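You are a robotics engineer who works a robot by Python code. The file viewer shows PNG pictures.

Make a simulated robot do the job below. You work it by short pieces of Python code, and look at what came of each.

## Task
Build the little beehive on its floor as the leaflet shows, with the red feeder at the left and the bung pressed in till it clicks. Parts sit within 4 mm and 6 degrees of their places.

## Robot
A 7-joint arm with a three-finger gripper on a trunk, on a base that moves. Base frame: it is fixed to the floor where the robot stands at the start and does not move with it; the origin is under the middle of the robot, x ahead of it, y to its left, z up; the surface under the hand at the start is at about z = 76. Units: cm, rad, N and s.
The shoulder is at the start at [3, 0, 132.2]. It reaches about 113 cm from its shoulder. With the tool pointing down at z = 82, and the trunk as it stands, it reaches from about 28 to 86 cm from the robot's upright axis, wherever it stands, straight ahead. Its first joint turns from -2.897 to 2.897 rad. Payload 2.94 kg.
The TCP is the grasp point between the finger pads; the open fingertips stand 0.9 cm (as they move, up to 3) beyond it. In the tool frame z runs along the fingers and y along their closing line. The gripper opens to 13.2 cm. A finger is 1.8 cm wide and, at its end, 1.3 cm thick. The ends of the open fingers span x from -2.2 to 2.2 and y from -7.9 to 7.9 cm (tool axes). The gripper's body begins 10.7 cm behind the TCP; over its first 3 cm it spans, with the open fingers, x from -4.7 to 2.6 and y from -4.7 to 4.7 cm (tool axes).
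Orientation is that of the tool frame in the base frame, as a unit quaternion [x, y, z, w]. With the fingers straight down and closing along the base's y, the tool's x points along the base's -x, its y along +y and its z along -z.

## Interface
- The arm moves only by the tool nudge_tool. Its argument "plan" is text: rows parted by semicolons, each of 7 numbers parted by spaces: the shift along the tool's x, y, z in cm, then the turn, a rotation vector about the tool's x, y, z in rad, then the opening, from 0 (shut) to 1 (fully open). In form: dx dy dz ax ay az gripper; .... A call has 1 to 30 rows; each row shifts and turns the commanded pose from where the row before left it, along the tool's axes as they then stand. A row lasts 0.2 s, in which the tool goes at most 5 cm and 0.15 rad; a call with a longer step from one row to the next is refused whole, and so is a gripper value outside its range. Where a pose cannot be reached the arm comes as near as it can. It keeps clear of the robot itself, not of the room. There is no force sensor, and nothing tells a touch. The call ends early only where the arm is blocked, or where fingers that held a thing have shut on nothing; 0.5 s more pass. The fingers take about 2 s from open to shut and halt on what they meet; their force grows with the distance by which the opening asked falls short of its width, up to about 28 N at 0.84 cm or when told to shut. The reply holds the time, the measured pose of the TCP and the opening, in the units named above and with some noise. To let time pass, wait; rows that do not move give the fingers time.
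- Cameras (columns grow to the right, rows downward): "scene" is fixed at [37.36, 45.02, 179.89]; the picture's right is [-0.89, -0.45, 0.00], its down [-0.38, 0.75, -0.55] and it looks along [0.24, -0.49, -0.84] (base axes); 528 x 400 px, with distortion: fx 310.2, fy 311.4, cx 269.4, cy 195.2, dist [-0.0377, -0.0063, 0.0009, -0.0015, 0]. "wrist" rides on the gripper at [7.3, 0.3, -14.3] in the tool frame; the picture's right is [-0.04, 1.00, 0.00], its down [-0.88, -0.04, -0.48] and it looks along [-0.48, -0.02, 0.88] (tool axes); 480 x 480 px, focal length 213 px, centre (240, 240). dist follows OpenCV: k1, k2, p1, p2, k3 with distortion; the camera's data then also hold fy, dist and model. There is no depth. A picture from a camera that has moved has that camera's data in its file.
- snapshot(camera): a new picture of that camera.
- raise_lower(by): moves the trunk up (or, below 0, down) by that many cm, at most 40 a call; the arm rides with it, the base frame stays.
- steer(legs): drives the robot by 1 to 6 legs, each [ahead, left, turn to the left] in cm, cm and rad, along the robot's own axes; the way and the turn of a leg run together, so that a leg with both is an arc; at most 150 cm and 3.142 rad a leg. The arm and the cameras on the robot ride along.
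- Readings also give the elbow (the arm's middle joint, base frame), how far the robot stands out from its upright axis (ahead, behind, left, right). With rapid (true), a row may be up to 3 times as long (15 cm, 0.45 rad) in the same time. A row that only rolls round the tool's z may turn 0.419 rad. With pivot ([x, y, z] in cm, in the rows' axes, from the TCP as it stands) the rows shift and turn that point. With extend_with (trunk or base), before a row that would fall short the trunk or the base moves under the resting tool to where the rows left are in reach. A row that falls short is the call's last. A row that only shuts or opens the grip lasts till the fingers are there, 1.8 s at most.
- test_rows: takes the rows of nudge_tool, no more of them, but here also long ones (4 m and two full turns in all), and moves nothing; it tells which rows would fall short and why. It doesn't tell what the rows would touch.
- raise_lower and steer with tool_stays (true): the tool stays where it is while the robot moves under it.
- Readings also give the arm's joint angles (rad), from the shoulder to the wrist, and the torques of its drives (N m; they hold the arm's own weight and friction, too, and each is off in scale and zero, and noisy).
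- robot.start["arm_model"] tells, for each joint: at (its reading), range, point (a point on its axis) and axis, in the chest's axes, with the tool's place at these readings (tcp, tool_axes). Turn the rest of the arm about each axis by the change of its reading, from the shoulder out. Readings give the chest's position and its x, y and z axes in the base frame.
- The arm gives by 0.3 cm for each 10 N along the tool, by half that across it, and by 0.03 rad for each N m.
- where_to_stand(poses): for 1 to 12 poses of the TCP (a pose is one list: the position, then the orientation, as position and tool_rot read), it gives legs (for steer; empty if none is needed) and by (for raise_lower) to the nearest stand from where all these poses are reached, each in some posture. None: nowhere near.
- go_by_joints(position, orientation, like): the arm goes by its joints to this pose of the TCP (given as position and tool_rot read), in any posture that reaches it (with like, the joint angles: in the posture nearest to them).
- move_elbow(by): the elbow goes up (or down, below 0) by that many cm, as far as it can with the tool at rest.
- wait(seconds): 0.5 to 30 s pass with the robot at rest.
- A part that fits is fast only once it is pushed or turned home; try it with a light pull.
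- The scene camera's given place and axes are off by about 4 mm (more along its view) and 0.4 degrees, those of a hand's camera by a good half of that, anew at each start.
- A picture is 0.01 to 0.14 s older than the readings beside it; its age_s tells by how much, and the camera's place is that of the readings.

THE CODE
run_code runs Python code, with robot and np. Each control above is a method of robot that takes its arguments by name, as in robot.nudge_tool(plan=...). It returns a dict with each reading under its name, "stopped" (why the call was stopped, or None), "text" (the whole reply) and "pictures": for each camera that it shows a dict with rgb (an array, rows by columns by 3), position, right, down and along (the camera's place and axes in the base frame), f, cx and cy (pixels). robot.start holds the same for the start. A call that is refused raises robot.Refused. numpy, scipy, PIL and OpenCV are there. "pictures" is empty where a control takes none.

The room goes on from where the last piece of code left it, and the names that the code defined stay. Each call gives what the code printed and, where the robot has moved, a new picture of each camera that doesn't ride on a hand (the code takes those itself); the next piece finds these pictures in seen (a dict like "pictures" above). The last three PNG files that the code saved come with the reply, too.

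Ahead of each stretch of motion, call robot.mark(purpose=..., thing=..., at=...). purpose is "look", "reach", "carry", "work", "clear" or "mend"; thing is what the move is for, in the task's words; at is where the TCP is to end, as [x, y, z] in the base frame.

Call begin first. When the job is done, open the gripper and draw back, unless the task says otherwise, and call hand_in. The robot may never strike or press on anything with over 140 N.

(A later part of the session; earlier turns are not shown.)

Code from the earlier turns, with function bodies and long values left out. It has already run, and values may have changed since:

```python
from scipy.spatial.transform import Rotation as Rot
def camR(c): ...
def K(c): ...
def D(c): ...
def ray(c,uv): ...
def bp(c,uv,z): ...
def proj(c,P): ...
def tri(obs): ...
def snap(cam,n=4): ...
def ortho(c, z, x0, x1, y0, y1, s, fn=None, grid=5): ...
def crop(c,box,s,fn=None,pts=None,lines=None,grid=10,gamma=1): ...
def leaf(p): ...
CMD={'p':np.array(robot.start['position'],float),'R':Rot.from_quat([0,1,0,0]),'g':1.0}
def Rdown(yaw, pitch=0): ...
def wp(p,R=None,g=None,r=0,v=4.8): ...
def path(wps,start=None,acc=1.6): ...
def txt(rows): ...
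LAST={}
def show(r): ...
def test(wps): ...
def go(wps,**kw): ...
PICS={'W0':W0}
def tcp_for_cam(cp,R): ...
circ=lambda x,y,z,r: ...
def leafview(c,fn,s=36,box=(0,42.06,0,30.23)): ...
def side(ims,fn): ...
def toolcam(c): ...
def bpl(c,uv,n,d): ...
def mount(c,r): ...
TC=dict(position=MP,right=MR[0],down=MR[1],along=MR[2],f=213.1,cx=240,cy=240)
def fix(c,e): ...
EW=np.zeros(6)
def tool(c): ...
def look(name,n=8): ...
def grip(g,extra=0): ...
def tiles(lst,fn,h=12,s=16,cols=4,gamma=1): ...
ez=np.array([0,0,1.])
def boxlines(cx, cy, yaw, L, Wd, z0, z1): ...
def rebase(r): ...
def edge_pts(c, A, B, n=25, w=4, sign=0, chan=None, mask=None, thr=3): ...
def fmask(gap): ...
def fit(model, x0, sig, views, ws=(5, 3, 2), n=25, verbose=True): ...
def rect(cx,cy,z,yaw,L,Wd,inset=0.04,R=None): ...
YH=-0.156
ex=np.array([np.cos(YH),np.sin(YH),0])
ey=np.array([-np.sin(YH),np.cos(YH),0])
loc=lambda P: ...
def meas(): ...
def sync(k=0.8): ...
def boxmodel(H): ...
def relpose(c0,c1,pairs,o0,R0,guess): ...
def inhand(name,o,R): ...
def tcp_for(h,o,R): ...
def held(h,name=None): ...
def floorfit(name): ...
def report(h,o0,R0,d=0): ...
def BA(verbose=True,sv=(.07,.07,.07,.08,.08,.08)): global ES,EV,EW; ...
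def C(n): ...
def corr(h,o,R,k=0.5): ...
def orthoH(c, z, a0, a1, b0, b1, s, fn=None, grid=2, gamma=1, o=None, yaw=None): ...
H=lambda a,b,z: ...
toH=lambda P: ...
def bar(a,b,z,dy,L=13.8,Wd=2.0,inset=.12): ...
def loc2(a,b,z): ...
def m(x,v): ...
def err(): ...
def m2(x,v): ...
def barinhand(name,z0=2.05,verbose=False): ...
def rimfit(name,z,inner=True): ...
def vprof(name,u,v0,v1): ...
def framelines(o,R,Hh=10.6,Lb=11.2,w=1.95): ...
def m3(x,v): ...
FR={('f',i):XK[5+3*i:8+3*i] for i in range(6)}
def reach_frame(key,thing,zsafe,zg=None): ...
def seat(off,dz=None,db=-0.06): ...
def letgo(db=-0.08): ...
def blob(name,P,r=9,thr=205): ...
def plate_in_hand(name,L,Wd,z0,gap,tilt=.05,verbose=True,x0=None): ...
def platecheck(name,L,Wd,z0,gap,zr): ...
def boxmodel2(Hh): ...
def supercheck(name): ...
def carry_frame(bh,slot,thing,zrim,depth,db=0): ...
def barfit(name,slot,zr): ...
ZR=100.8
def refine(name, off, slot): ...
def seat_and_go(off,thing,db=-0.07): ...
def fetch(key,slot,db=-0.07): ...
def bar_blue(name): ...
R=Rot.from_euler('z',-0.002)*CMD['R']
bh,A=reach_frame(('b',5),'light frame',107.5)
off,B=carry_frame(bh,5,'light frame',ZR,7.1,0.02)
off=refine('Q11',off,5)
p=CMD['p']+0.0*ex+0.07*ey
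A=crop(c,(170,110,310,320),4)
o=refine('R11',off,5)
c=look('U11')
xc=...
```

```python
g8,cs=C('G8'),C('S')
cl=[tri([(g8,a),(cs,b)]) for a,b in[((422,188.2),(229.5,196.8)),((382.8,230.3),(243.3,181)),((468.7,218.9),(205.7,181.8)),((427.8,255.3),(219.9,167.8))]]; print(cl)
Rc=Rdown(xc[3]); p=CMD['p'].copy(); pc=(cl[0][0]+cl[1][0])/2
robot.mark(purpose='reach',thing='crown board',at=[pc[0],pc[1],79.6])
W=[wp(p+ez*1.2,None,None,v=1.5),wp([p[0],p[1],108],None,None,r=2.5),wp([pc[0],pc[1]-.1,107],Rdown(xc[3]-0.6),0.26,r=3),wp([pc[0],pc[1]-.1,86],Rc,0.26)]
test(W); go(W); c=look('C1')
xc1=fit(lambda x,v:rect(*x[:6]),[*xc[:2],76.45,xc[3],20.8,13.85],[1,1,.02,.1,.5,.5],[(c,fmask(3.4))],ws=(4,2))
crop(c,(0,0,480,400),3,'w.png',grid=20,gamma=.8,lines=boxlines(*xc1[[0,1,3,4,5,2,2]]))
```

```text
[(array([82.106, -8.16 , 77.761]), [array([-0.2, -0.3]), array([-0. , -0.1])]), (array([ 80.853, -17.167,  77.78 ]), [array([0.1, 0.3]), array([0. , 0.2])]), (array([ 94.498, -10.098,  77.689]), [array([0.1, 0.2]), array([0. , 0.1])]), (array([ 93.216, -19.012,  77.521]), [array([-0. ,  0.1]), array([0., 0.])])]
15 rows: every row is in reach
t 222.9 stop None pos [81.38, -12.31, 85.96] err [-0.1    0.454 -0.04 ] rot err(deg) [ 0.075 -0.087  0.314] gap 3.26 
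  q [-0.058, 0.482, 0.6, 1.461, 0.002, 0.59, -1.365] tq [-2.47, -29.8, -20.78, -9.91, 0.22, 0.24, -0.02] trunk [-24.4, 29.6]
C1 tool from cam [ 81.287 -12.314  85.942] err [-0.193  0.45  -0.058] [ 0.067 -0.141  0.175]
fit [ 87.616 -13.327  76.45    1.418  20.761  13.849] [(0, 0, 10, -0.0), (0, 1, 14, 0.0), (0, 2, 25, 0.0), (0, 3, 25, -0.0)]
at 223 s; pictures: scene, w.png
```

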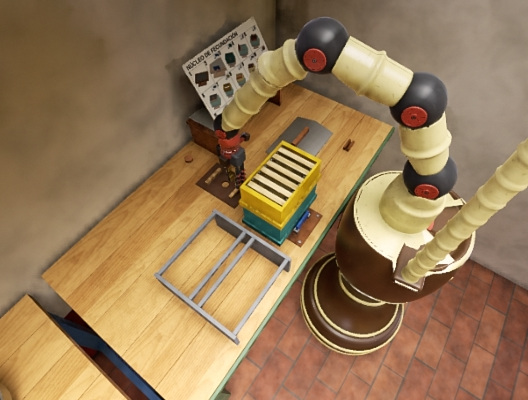

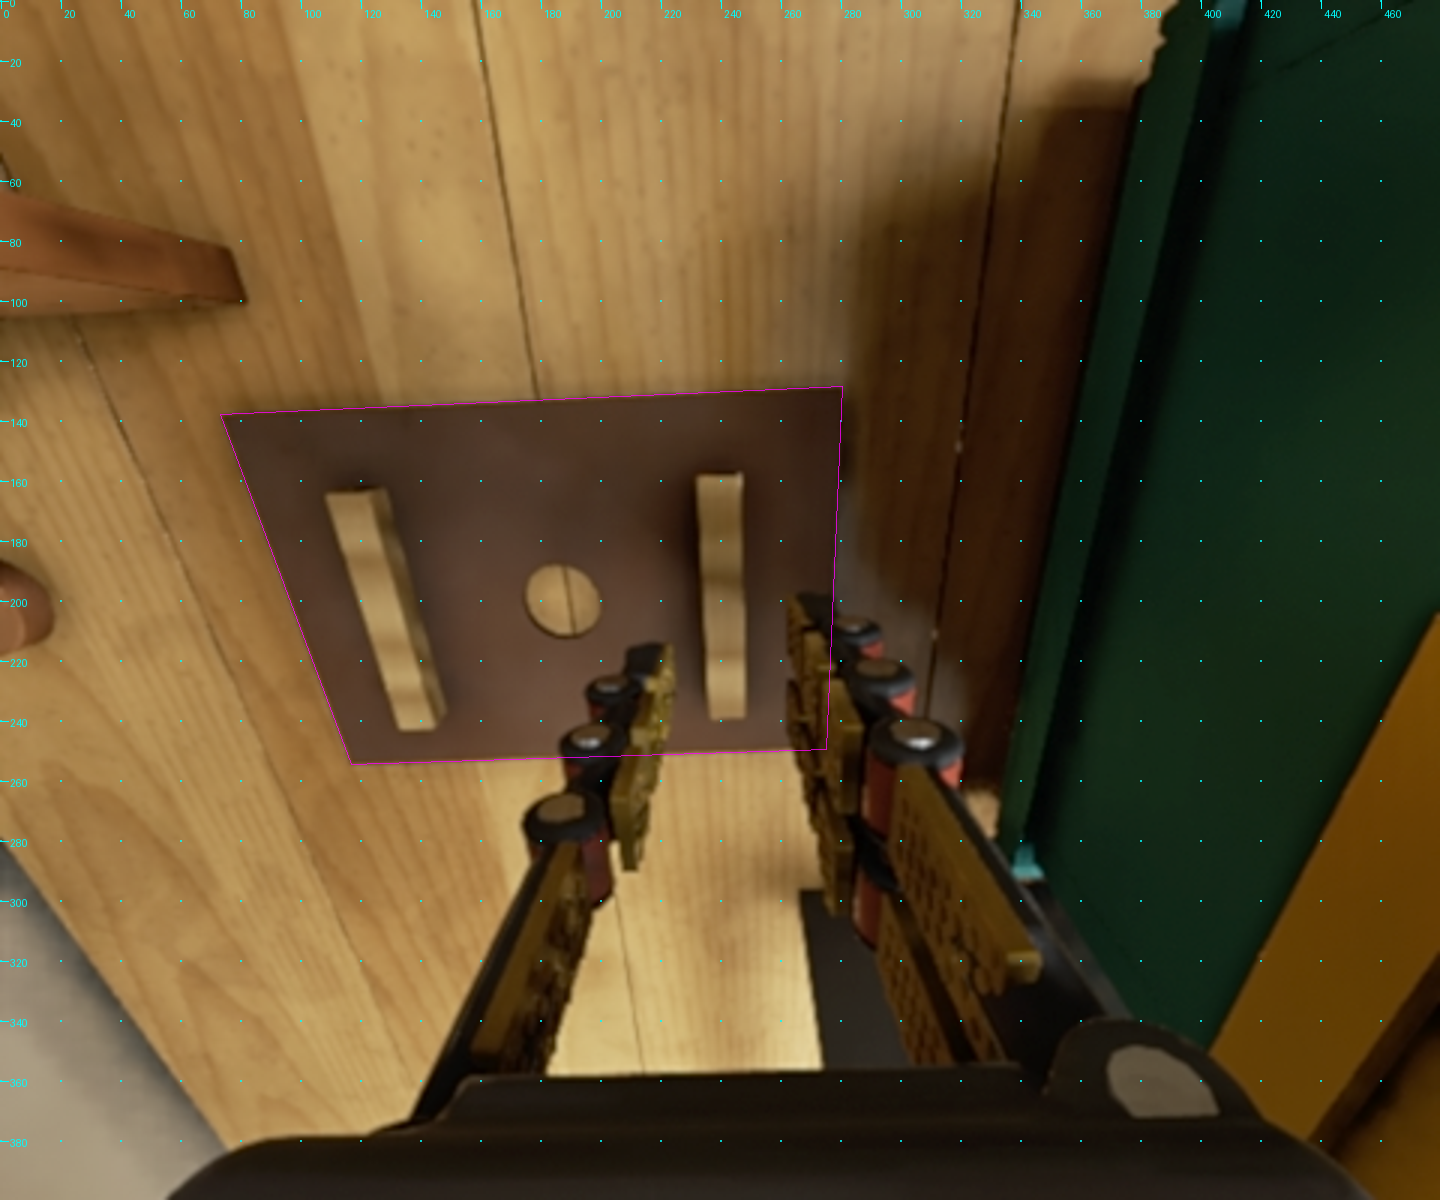

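```python
pc=(bp(c,(239.3,157.3),77.75)+bp(c,(242.2,239),77.75))/2; print(pc, 'hole',bp(c,(187,199.8),76.45),np.linalg.norm(bp(c,(174.5,200),76.45)-bp(c,(199.7,200),76.45)))
e=err()*0.75; pg=pc-e; Rc=Rdown(xc1[3]-0.002)
go([wp([pg[0],pg[1],83],Rc,0.22,r=1),wp([pg[0],pg[1],79.68],Rc,0.22,v=1.6)]); c=look('C2')
grip(0); c=look('C3')
x3=plate_in_hand('C3',20.78,13.85,3.15,1.4,x0=[0,-6.25,3.15,0,0,0])
robot.mark(purpose='carry',thing='crown board',at=list(H(0.15,6.3,103.7)))
go([wp([pg[0],pg[1],83],Rc,v=1.5)]); c=look('C4')
x4=plate_in_hand('C4',20.78,13.85,3.15,1.4,x0=x3)
side([crop(C('C3'),(0,110,320,310),2.6,gamma=.7),crop(c,(0,110,320,310),2.6,gamma=.7)],'a.png')
```

```text
[ 81.465 -12.379  77.75 ] hole [ 87.559 -13.389  76.45 ] 2.8918738360498946
t 224.3 stop None pos [81.66, -12.37, 79.57] err [ 0.086  0.347 -0.11 ] rot err(deg) [-0.075  0.087  0.41 ] gap 2.98 
  q [-0.056, 0.592, 0.628, 1.401, 0.002, 0.515, -1.365] tq [-1.3, -31.17, -19.89, -9.27, 0.35, 0.3, -0.05] trunk [-24.4, 29.6]
C2 tool from cam [ 81.641 -12.307  79.614] err [ 0.066  0.411 -0.066] [-0.031  0.082  0.354]
t 225.5 stop None pos [81.53, -12.54, 79.51] err [-0.044  0.177 -0.17 ] rot err(deg) [-0.236  0.1    0.249] gap 1.41 
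  q [-0.056, 0.611, 0.593, 1.424, 0.0, 0.51, -1.363] tq [-1.6, -31.47, -21.14, -9.75, 0.33, 0.3, -0.03] trunk [-24.4, 29.6]
C3 tool from cam [ 81.569 -12.44   79.552] err [-0.006  0.277 -0.128] [-0.037  0.131  0.271]
fit [ 0.004 -6.239  3.093 -0.001 -0.001  0.002] [(0, 0, 12, 0.0), (0, 1, 25, -0.0), (0, 2, 25, 0.0), (0, 3, 11, -0.1)]
t 226.5 stop None pos [81.58, -12.5, 82.76] err [ 0.006  0.217 -0.24 ] rot err(deg) [-0.236  0.1    0.249] gap 1.41 
  q [-0.056, 0.555, 0.579, 1.456, 0.0, 0.55, -1.363] tq [-1.66, -31.29, -21.48, -9.96, 0.38, 0.1, -0.07] trunk [-24.4, 29.6]
C4 tool from cam [ 81.592 -12.355  82.853] err [ 0.017  0.363 -0.147] [-0.096  0.234  0.281]
fit [-0.006 -6.228  3.095 -0.     0.001  0.003] [(0, 0, 14, 0.0), (0, 1, 25, -0.1), (0, 2, 25, 0.0), (0, 3, 11, -0.1)]
at 227 s; pictures: scene, a.png
```

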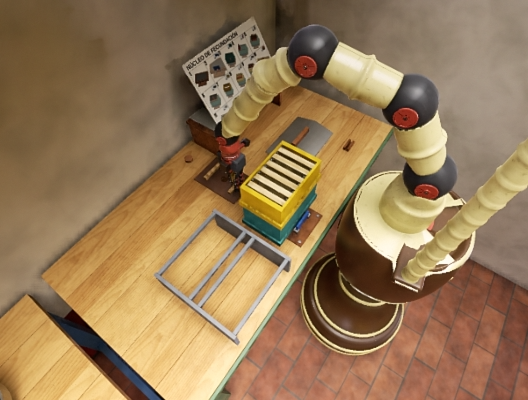

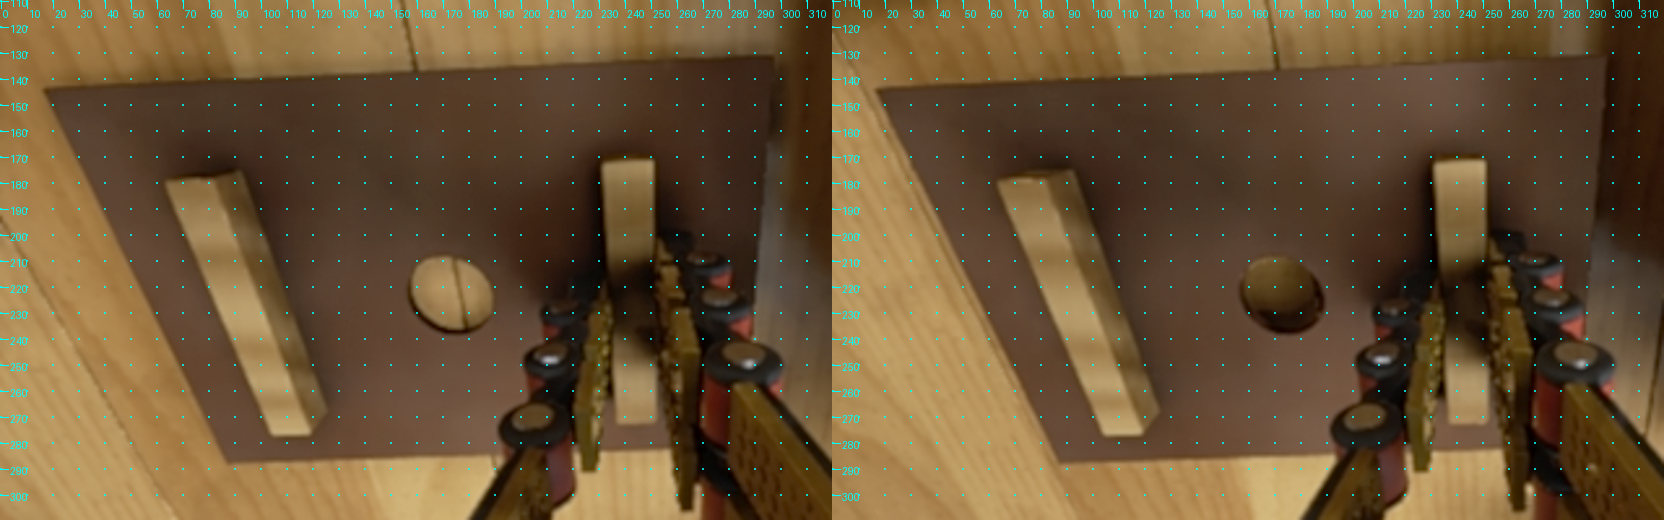

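```python
print('stand corner',toH(bp(cs,(186,121.3),87.5)),toH(bp(cs,(223.3,135.5),88)))
hc=(x4[:3],Rot.from_rotvec(x4[3:])*Rdown(0).inv())
BC=np.array([0.22,0.03]); YB=YH+0.003; RB=Rot.from_euler('z',YB)
pt,Rt=tcp_for(hc,H(*BC,101.9),RB); pt=pt-[0.0,0.17,-0.1]
p=CMD['p'].copy()
W=[wp(p+2.0*ey+ez*8,None,r=3),wp(p+3.0*ey+ez*(110-83),None,r=3.5),wp([pt[0],pt[1],109.5],Rt,r=2.5),wp(pt,Rt,v=1.6)]
test(W); go(W)
def platecheck(name,L,Wd,x0,gap,zr):
    c=look(name); x6=plate_in_hand(name,L,Wd,0,gap,x0=x0,verbose=False); print('in hand',x6); xh=rimfit(name,zr,False)
    o,R=held((x6[:3],Rot.from_rotvec(x6[3:])*Rdown(0).inv()),name); print('off',toH(o)-toH(xh[:3]),np.degrees((R*Rot.from_euler('z',-xh[3])).as_rotvec()))
    crop(c,(0,105,340,310),4.6,'a.png',gamma=.8)
platecheck('C5',20.78,13.85,x4,1.4,ZR)
```

```text
stand corner [54.41  -8.083 87.5  ] [ 35.499 -10.491  88.   ]
22 rows: every row is in reach
t 231.4 stop None pos [62.63, -5.48, 104.98] err [-0.202  0.155 -0.114] rot err(deg) [-0.001 -0.186  0.318] gap 1.41 
  q [-0.251, -0.127, 0.539, 1.972, 0.0, 0.747, 0.398] tq [-2.13, -16.04, -17.3, -11.86, 0.32, 0.24, -0.04] trunk [-24.4, 29.6]
C5 tool from cam [ 62.674  -5.378 105.106] err [-0.158  0.256  0.012] [ 0.044 -0.166  0.133]
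in hand [ 0.017 -6.242  3.101 -0.002 -0.001  0.004]
rim [  0.193   0.061 100.939] 0.00022181811323294942
off [-0.142  0.02   1.059] [ 0.138 -0.29   0.275]
at 231 s; pictures: scene, a.png
```

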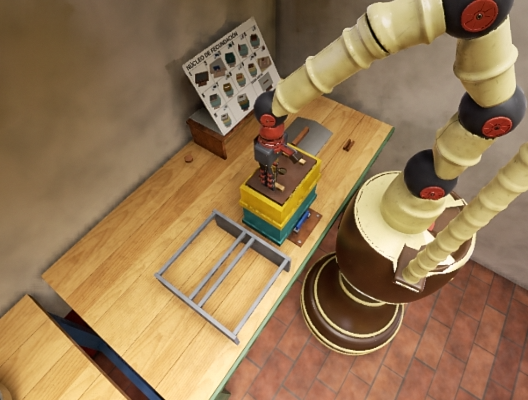

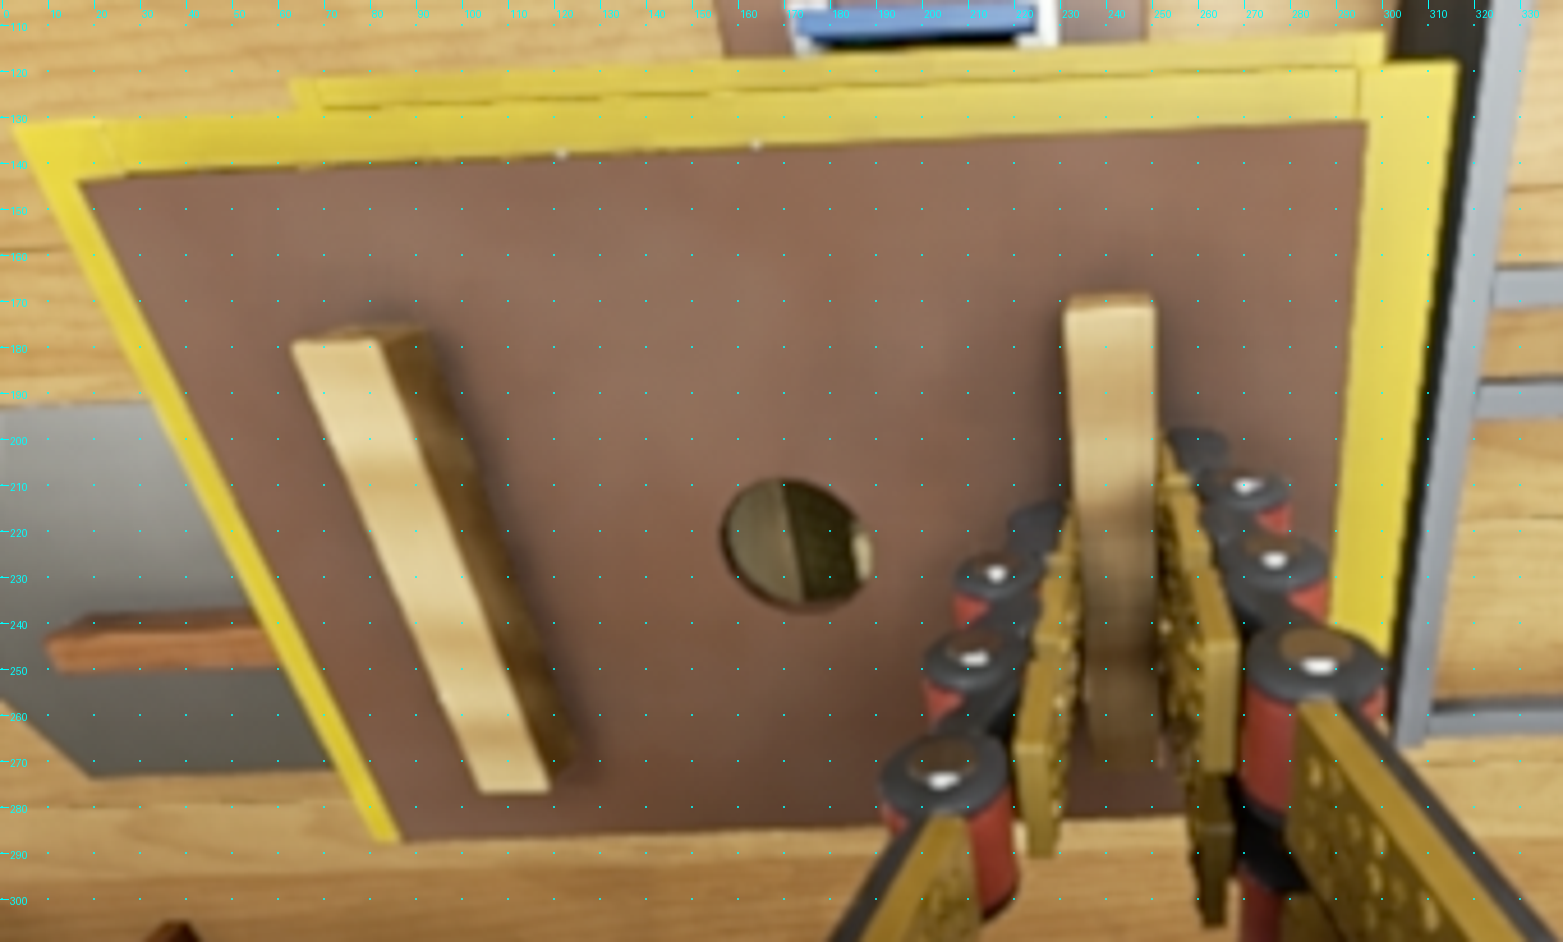

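```python
def shift_held(h,d,dyaw=0):
    o=CMD['p']+CMD['R'].apply(h[0]); R=Rot.from_euler('z',np.radians(dyaw))*CMD['R']
    return o+d[0]*ex+d[1]*ey+d[2]*ez-R.apply(h[0]),R
p,R=shift_held(hc,[0.1,-0.02,-0.5],-0.22); go([wp(p,R,v=.4)])
platecheck('C6',20.78,13.85,x4,1.4,ZR)
```

```text
t 232.2 stop None pos [62.8, -5.31, 104.4] err [-0.152  0.363 -0.194] rot err(deg) [ 0.007 -0.072  0.538] gap 1.41 
  q [-0.25, -0.115, 0.546, 1.967, 0.002, 0.737, 0.396] tq [-1.19, -17.02, -17.72, -11.86, 0.29, 0.19, -0.04] trunk [-24.4, 29.6]
C6 tool from cam [ 62.877  -5.429 104.59 ] err [-0.074  0.244 -0.004] [ 0.09  -0.132  0.414]
in hand [ 0.18  -6.339  2.968 -0.025  0.003  0.005]
rim [  0.196   0.033 101.011] 0.09252289895668252
off [-0.096 -0.068  0.6  ] [ 1.508 -0.226  0.156]
at 232 s; pictures: scene, a.png
```

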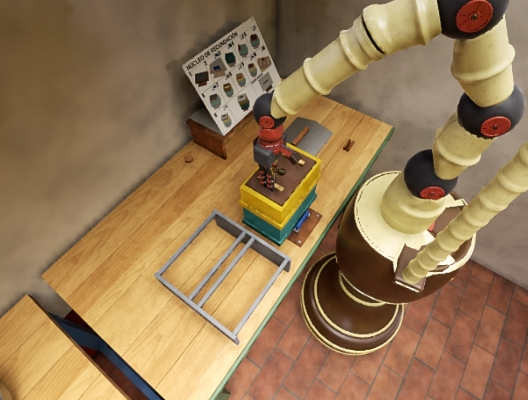

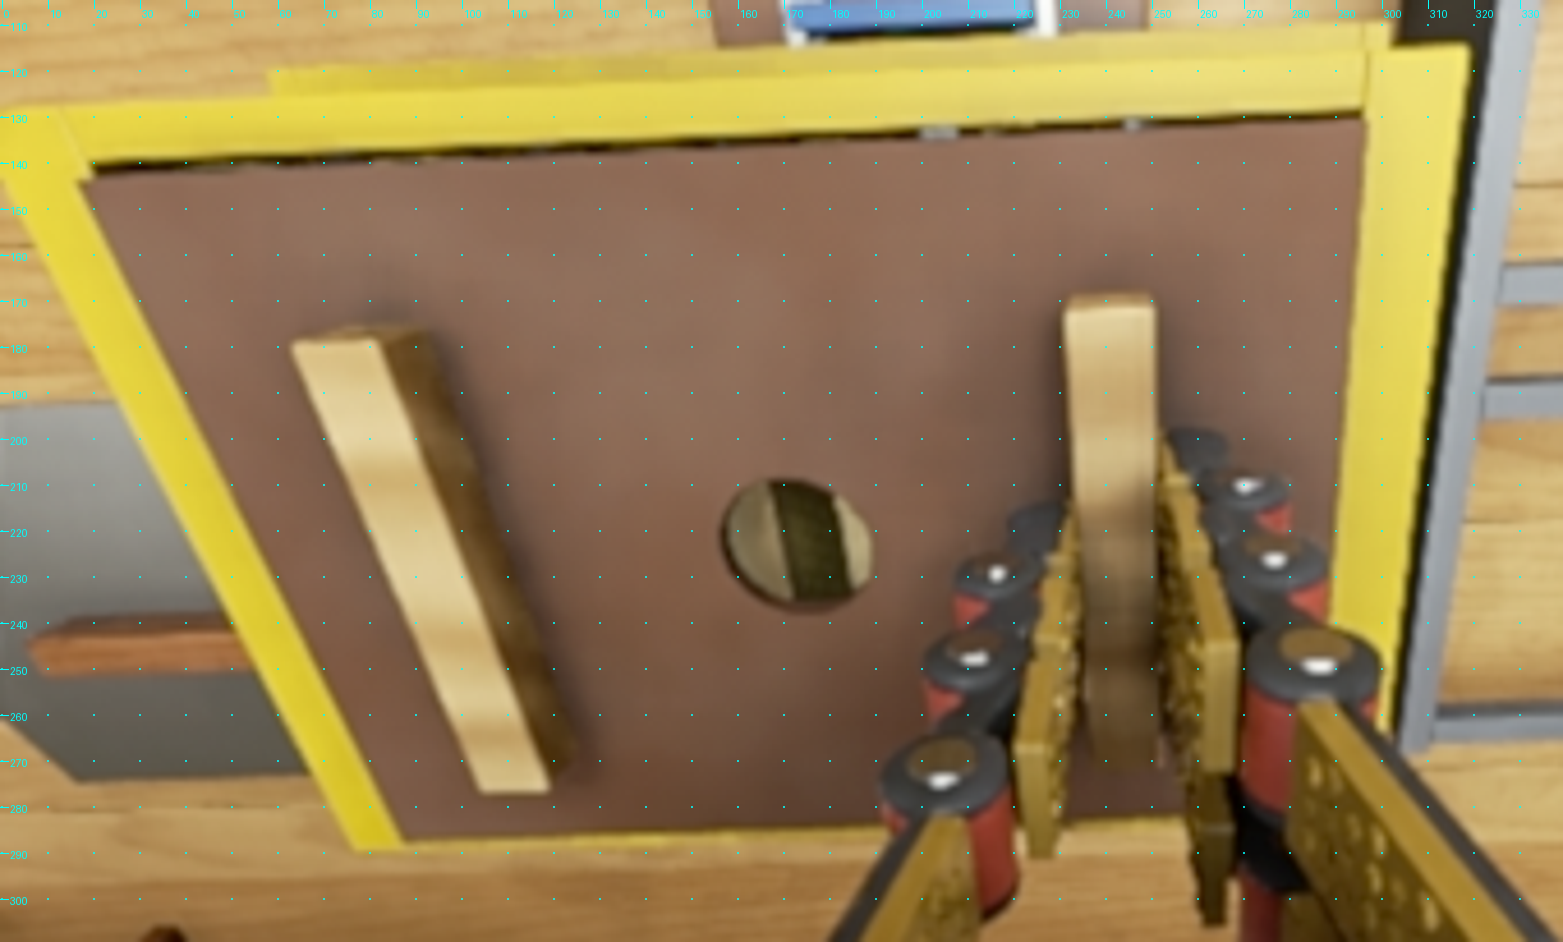

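```python
p,R=shift_held(hc,[-0.08,-0.08,0],-0.18); go([wp(p-0.02*ez,R,v=.2),wp(p-0.72*ez,R,v=.35)])
c=look('C7'); xh=rimfit('C7',ZR,False); crop(c,(0,105,340,310),4.6,'a.png',gamma=.8)
```

```text
t 233.2 stop None pos [62.91, -5.45, 103.8] err [ 0.031  0.293 -0.074] rot err(deg) [ 0.113 -0.195  0.146] gap 1.41 
  q [-0.248, -0.11, 0.555, 1.969, 0.002, 0.719, 0.401] tq [-1.53, -16.91, -17.94, -11.23, 0.31, 0.26, 0.03] trunk [-24.4, 29.6]
C7 tool from cam [ 62.914  -5.482 103.868] err [ 0.035  0.261 -0.006] [ 0.162 -0.125  0.11 ]
rim [  0.28    0.074 100.947] 0.07104677559744259
at 233 s; pictures: scene, a.png
```

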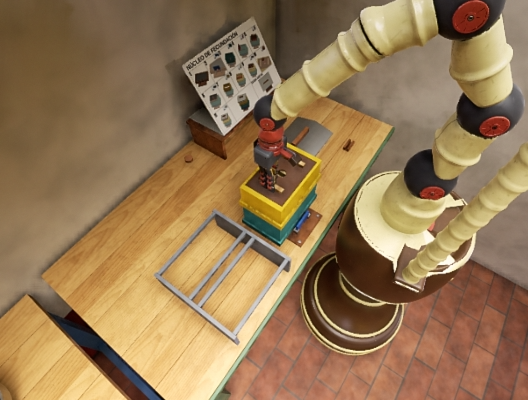

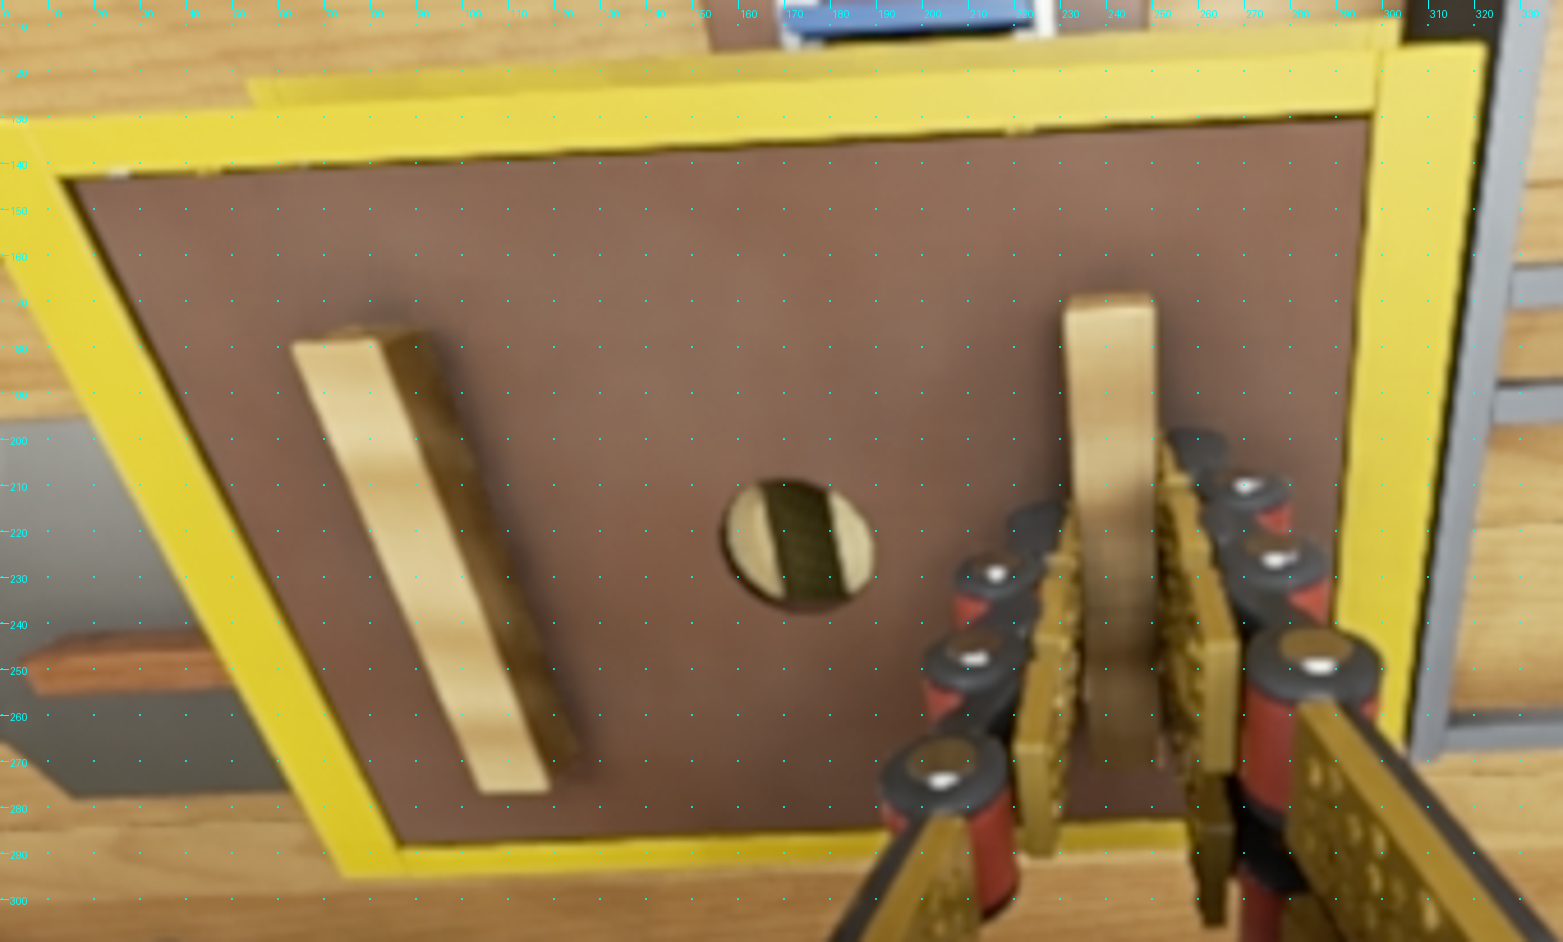

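```python
go([wp(CMD['p']-0.12*ez-0.03*ex,None,v=.3)])
robot.mark(purpose='clear',thing='crown board',at=list(CMD['p']+ez*5))
grip(0.24); c=look('C8'); xh=rimfit('C8',ZR,False); crop(c,(0,105,340,310),4.6,'a.png',gamma=.8)
PB,_=tri([(C('K4'),(222.5,334.3)),(cs,(188,157.3))]); print(PB,_,toH(PB))
p=CMD['p'].copy()
for pit in(0,0.05,0.1,0.15):
    R=Rdown(YH,pit); test([wp(p+ez*5,None,r=2),wp([98,-15,105],R,0.42,r=4),wp([PB[0]-1,PB[1],88],R,0.42,r=2),wp([PB[0],PB[1],79.6],R,0.42)])
side([crop(C('C1'),(0,175,40,230),14,gamma=.6,lines=[circ(PB[0],PB[1],PB[2],1.8)]),crop(C('G8'),(455,255,480,285),22,gamma=.6,lines=[circ(PB[0],PB[1],PB[2],1.8)]),crop(C('K4'),(208,320,238,346),20,gamma=.7,lines=[circ(PB[0],PB[1],PB[2],1.8),circ(PB[0],PB[1],76.05,1.8)])],'b.png')
```

```text
t 233.6 stop None pos [62.82, -5.49, 103.68] err [-0.03   0.248 -0.074] rot err(deg) [ 0.007 -0.072  0.146] gap 1.41 
  q [-0.25, -0.108, 0.555, 1.969, 0.0, 0.721, 0.403] tq [-1.64, -15.72, -17.85, -11.56, 0.37, 0.26, -0.01] trunk [-24.4, 29.6]
t 234.7 stop None pos [62.76, -5.47, 103.76] err [-0.09   0.268  0.006] rot err(deg) [ 0.007 -0.072  0.146] gap 3.14 
  q [-0.248, -0.106, 0.553, 1.967, 0.0, 0.724, 0.403] tq [-2.66, -14.94, -15.73, -9.95, 0.41, 0.4, -0.01] trunk [-24.4, 29.6]
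C8 tool from cam [ 62.818  -5.549 103.794] err [-0.032  0.189  0.04 ] [-0.054  0.025  0.163]
rim [  0.194  -0.    100.874] 0.040413770719975005
[108.591 -17.732  77.6  ] [array([-0.2,  0.2]), array([-0. ,  0.2])] [47.281  1.25  77.6  ]
17 rows: would fall short: row 16, 17 (row 16: the arm is stretched; short by 0.9 cm and 0.0 rad; the last pose is in reach with the trunk moved by -5.0 cm; with extend_with the robot looks for a place from which the rows are in reach)
17 rows: every row is in reach
17 rows: every row is in reach
17 rows: every row is in reach
at 235 s; pictures: scene, a.png, b.png
```

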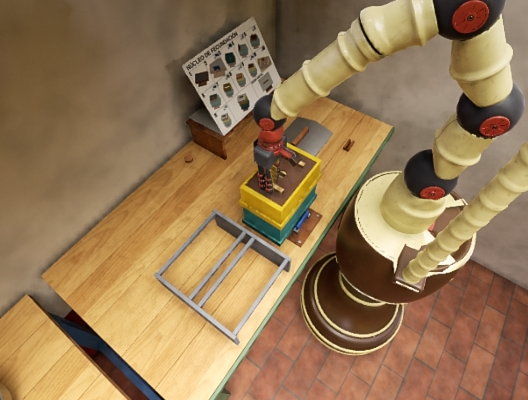

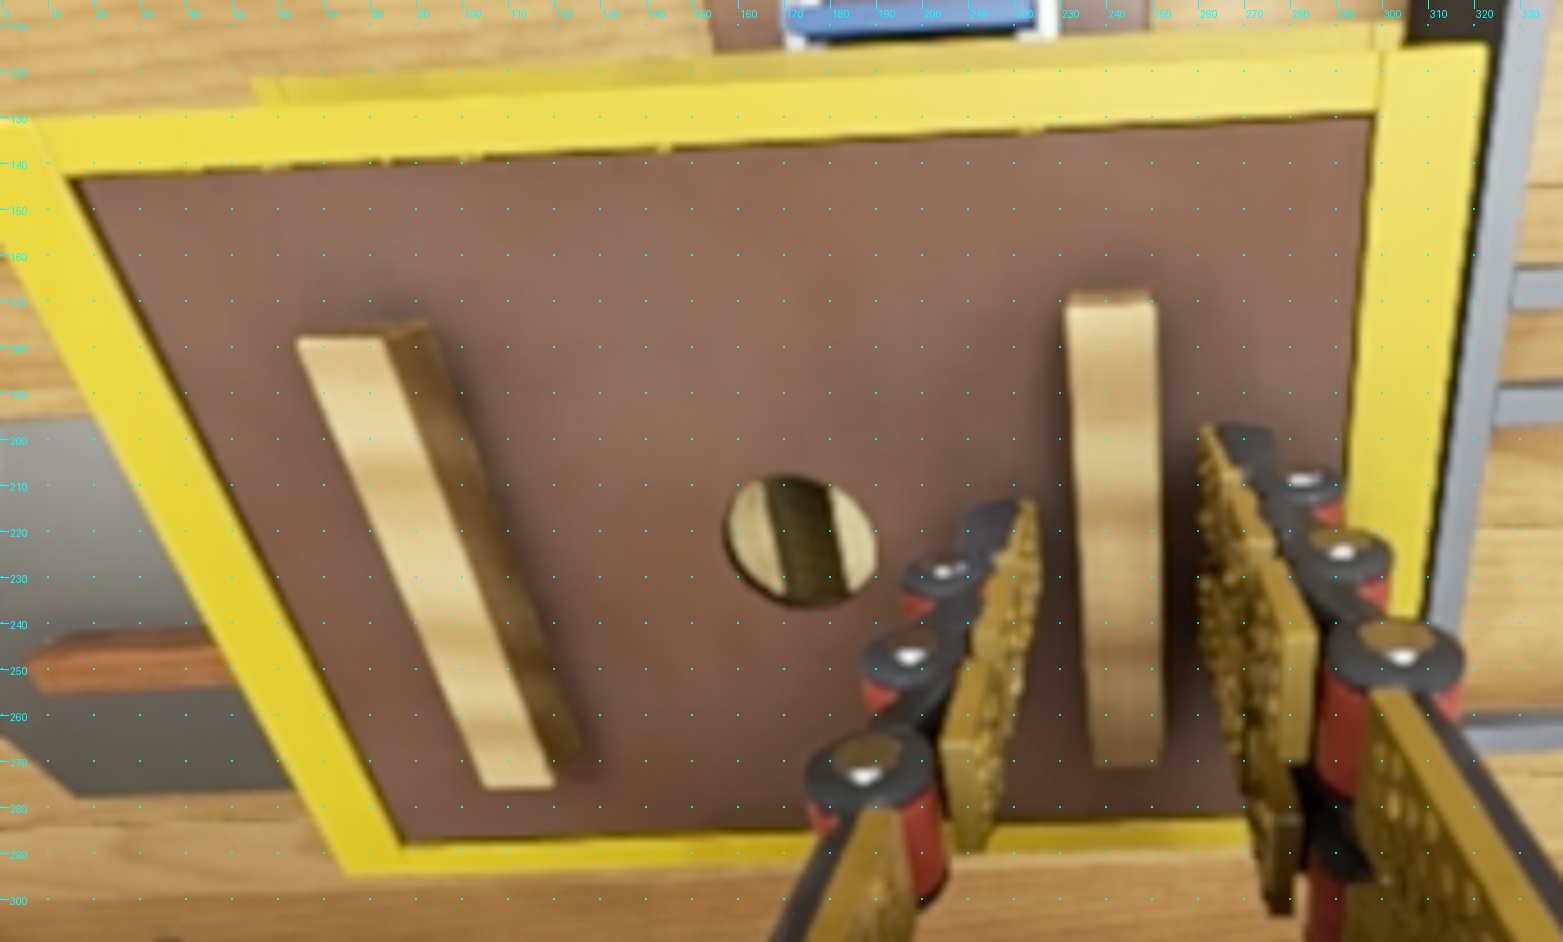

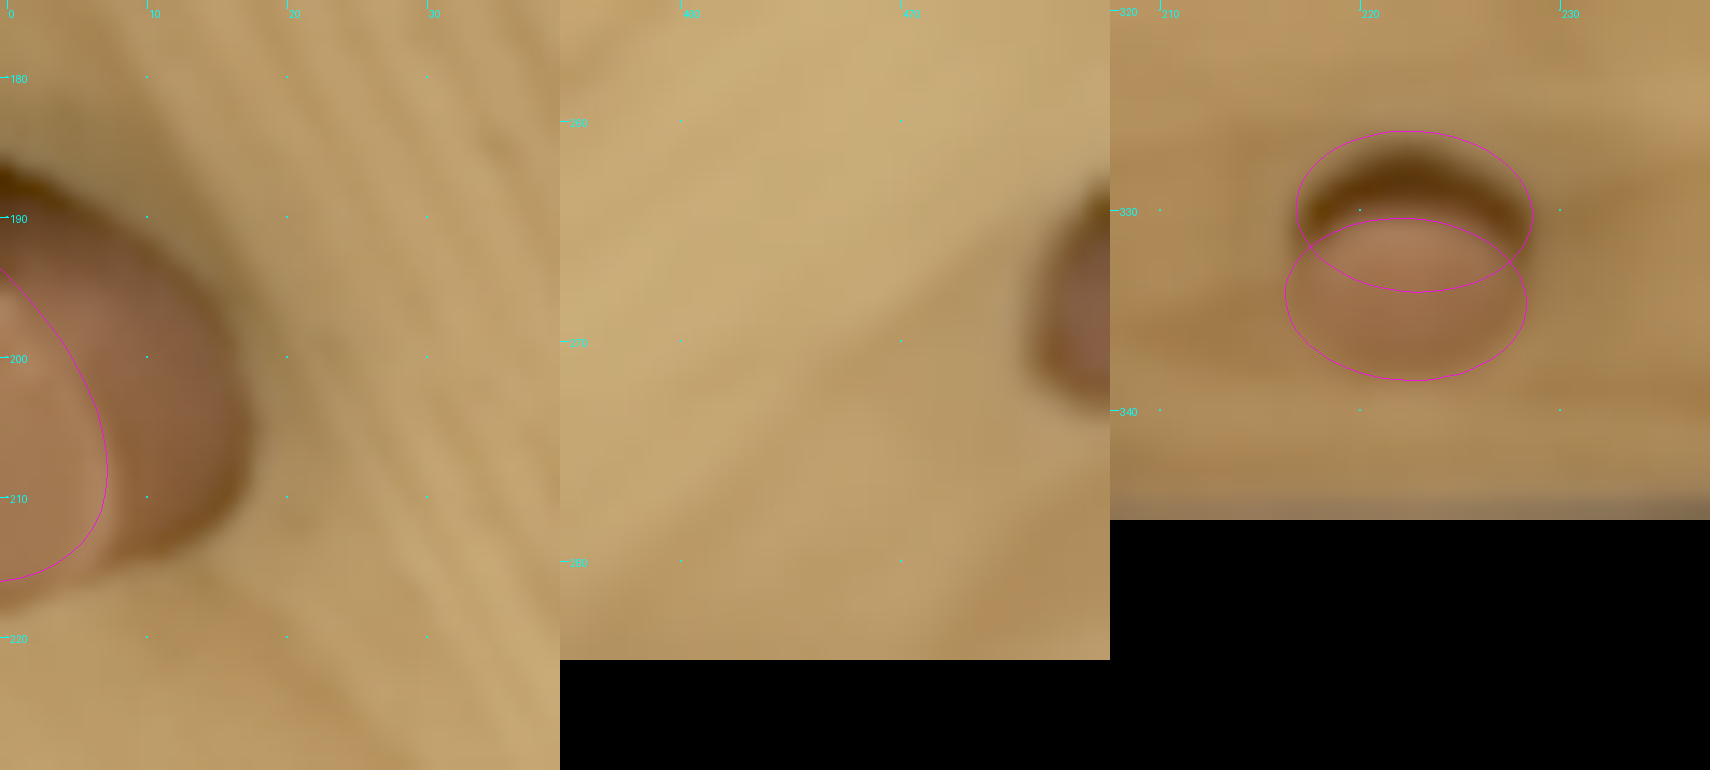

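```python
def circ_segs(o,R,r,a0=0,a1=360,n=24):
    t=np.radians(np.linspace(a0,a1,n+1)); k=r/np.cos((t[1]-t[0])/2)**.67; P=o+R.apply(np.stack([k*np.cos(t),k*np.sin(t),0*t],1)); return list(zip(P[:-1],P[1:]))
I=Rot.identity(); c=C('C8'); rim8=xh.copy()
print('hole by eye',toH(bp(c,(173.5,222.4),xh[2]-0.27))-toH(xh[:3]))
pts=np.array([bp(c,uv,xh[2]-0.27) for uv in[(156.7,220),(190.2,224.5),(170.5,207.7),(176,237)]]); print(toH(pts)-toH(xh[:3]))
Rn=Rdown(YH,0.075); p=CMD['p'].copy()
robot.mark(purpose='reach',thing='bung',at=[PB[0],PB[1],79.7])
go([wp(p+ez*6,None,r=3),wp([100,-16,106],Rn,0.42,r=9),wp([PB[0]-0.7,PB[1]-.1,86],Rn,0.42)]); print(LAST['elbow'])
c=look('N1')
side([crop(c,(0,0,480,400),2,grid=20,gamma=.7),crop(c,(210,175,275,240),12,gamma=.7,lines=[circ(PB[0],PB[1],PB[2],1.8)])],'a.png')
```

```text
hole by eye [-0.083  0.01  -0.27 ]
[[-0.371 -1.428 -0.27 ]
 [ 0.179  1.459 -0.27 ]
 [-1.453  0.012 -0.27 ]
 [ 1.376 -0.037 -0.27 ]]
t 239.2 stop None pos [107.95, -17.41, 85.72] err [ 0.059  0.422 -0.28 ] rot err(deg) [-0.009  0.043  0.096] gap 5.48 
  q [0.017, 1.208, 0.168, 0.621, -0.007, 1.063, 0.141] tq [-2.01, -43.13, -25.68, -13.67, 0.32, -0.03, 0.0] trunk [-24.4, 29.6]
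[65.92, -17.04, 126.54]
N1 tool from cam [107.9   -17.235  85.879] err [ 0.009  0.597 -0.121] [0.209 0.108 0.179]
at 239 s; pictures: scene, a.png
```

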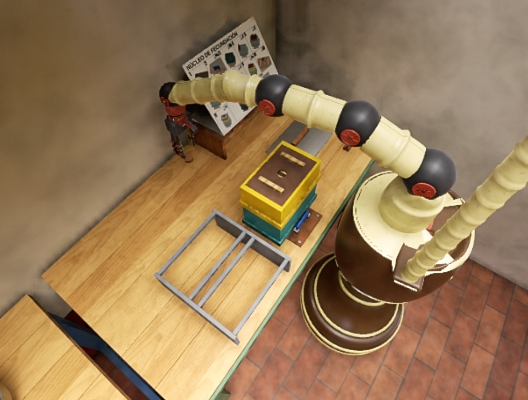

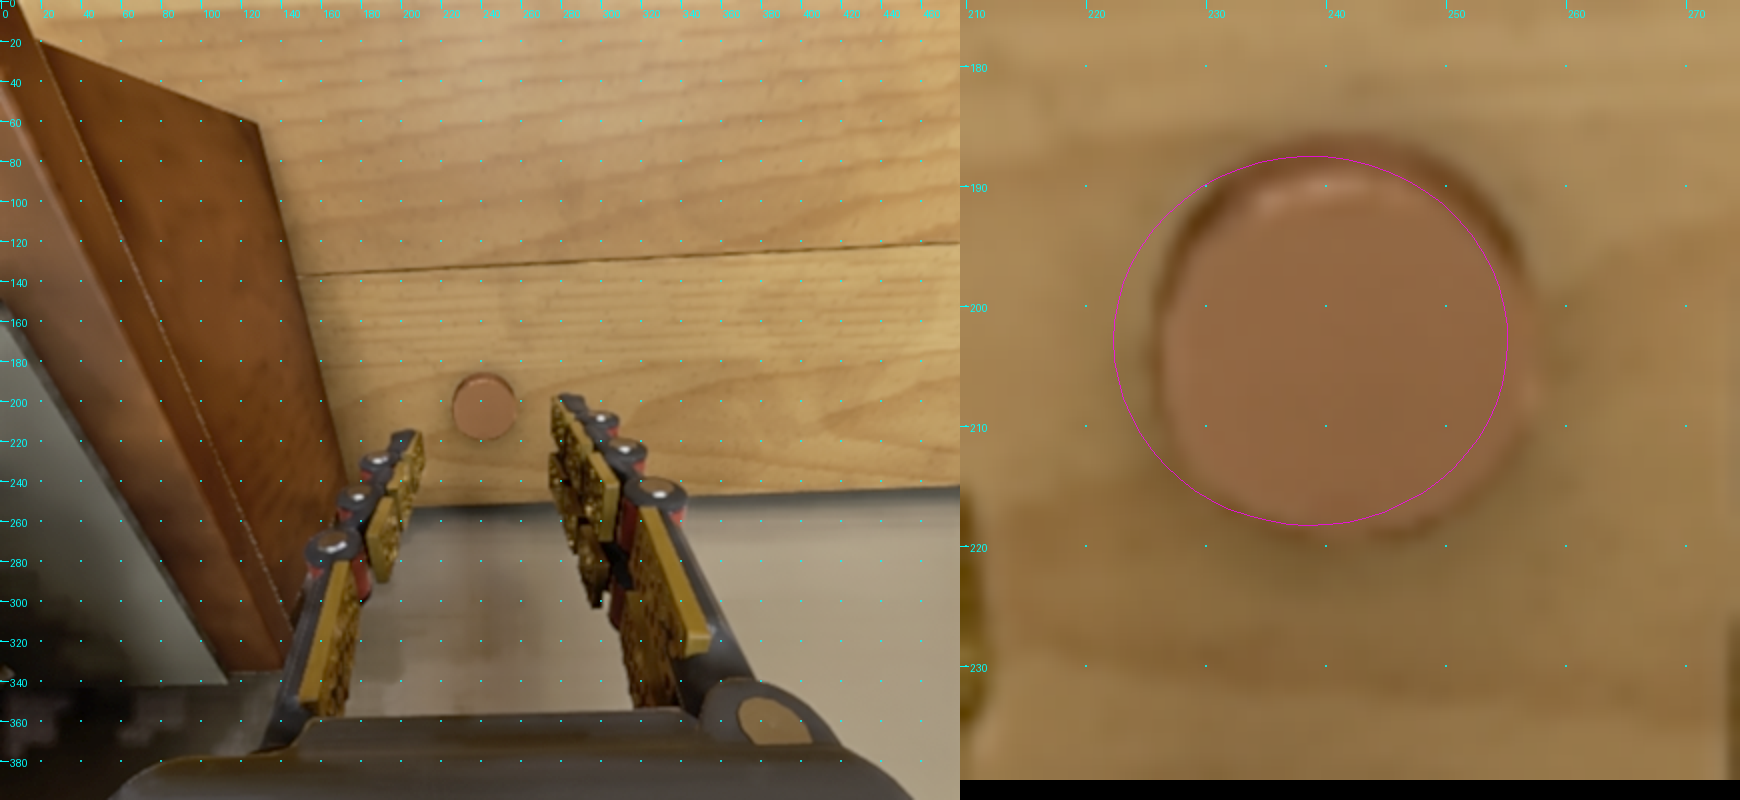

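```python
P2,_=tri([(C('K4'),(222.5,334.3)),(cs,(188,157.3)),(c,(241.7,204.2))]); print(P2,_)
pb=bp(c,(241.7,204.2),77.6); pm,Rm=tool(PICS['N1']); print(pb)
want=pb-0.35*ez-Rn.apply([0,0,2.45]); want[2]=79.68
pg=CMD['p']+(want-pm); pg[2]=79.68+0.19
W=[wp(pg+[-0.1,0,2.5],Rn,0.39,r=1),wp(pg,Rn,0.39,v=1.4)]; test(W); go(W); c=look('N2')
crop(c,(190,170,300,280),9,'a.png',gamma=.7,lines=[circ(pb[0],pb[1],77.6,1.75)])
```

```text
[108.546 -17.587  77.731] [array([0.2, 0.4]), array([-0.2,  0.3]), array([-1.8, -0.8])]
[108.731 -17.426  77.6  ]
5 rows: every row is in reach
t 241.5 stop None pos [108.74, -17.58, 79.59] err [ 0.2    0.414 -0.28 ] rot err(deg) [-0.     0.157  0.096] gap 5.16 
  q [0.019, 1.363, 0.124, 0.513, -0.009, 1.059, 0.14] tq [-1.49, -42.45, -25.6, -14.57, 0.37, 0.2, -0.06] trunk [-24.4, 29.6]
N2 tool from cam [108.541 -17.558  79.759] err [ 0.     0.436 -0.111] [0.079 0.064 0.167]
at 241 s; pictures: scene, a.png
```

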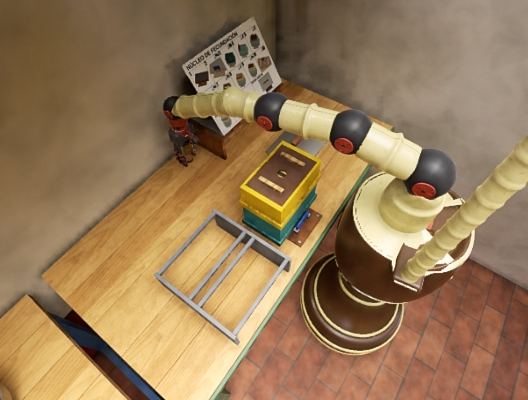

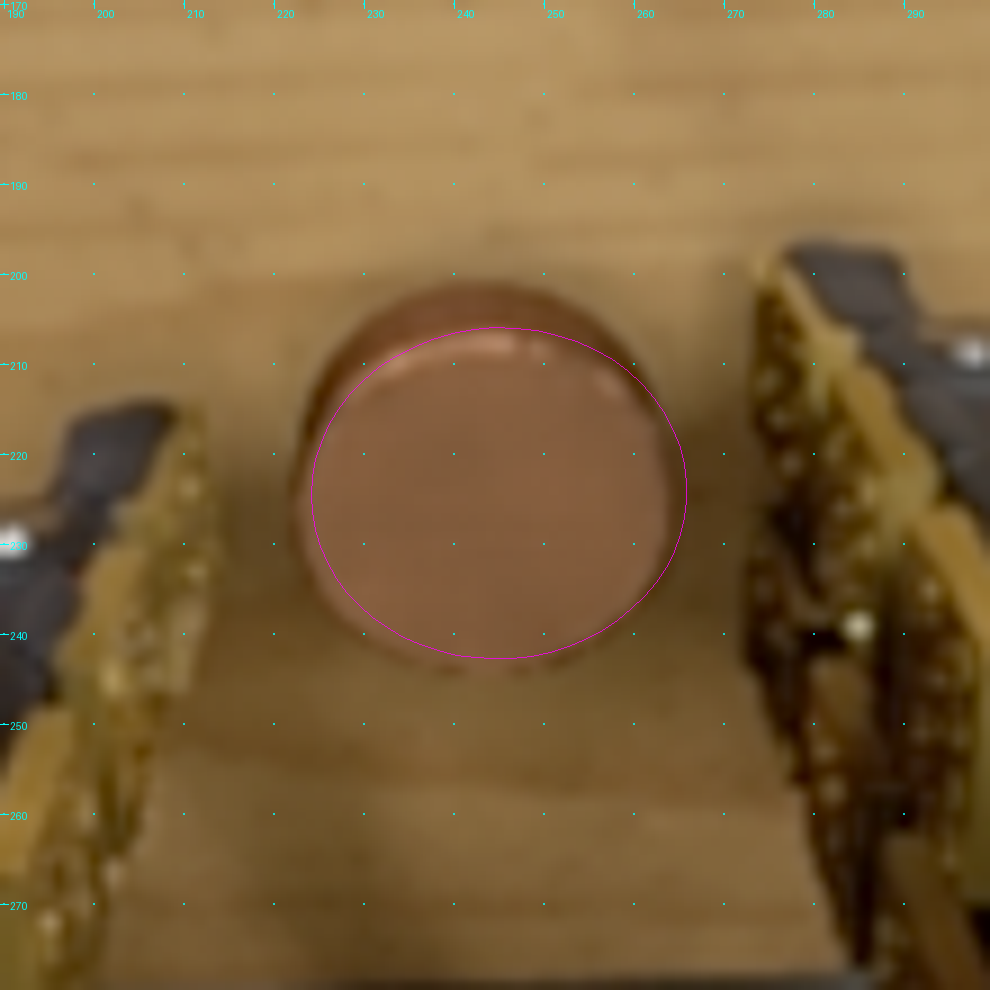

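```python
grip(0); c=look('N3'); A=crop(c,(205,185,285,265),9,gamma=.7)
assert 3.0<LAST['finger_gap']<3.8
t=fix(TC,EW); hb0=bp(t,(243,225),2.08); print(hb0)
hb=(hb0,Rn.inv()*Rot.from_euler('z',YH))
hole=H(0.2-0.06,0.02,100.55)
pt,Rt=tcp_for(hb,hole+ez*(1.55+1.2),Rot.from_euler('z',YH)); pt=pt-[-0.03,0.25,-0.08]
robot.mark(purpose='carry',thing='bung',at=list(pt-1.6*ez))
p=CMD['p'].copy()
go([wp(p+[-0.15,0,2],None,v=2),wp([102,-16.5,110],None,r=11),wp([pt[0],pt[1],110],Rt,r=3),wp(pt,Rt,v=1.6)])
c=look('N4'); xh=rimfit('N4',ZR,True); xh=rimfit('N4',ZR,False)
side([A,crop(c,(205,185,285,265),9,gamma=.7)],'a.png'); crop(c,(60,90,420,320),4,'b.png',gamma=.8)
```

```text
t 242.4 stop None pos [108.74, -17.53, 79.57] err [ 0.2    0.464 -0.3  ] rot err(deg) [0.114 0.148 0.1  ] gap 3.5 
  q [0.019, 1.367, 0.122, 0.51, -0.009, 1.063, 0.14] tq [-1.65, -43.25, -25.42, -13.72, 0.36, 0.01, -0.1] trunk [-24.4, 29.6]
N3 tool from cam [108.544 -17.517  79.73 ] err [ 0.003  0.477 -0.14 ] [0.042 0.134 0.167]
[ 0.063 -0.005  2.08 ]
t 247.6 stop None pos [61.93, -11.56, 105.03] err [ 0.16   0.293 -0.429] rot err(deg) [0.114 0.148 0.1  ] gap 3.5 
  q [-0.115, -0.209, 0.552, 2.058, -0.028, 0.668, 0.291] tq [-2.18, -14.06, -16.89, -11.55, 0.21, 0.08, 0.02] trunk [-24.4, 29.6]
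N4 tool from cam [ 61.907 -11.609 105.215] err [ 0.137  0.243 -0.244] [0.091 0.157 0.138]
rim [  0.241   0.092 100.787] 0.1287734467298031
rim [  0.234   0.083 100.823] 0.12381754920760983
at 248 s; pictures: scene, a.png, b.png
```

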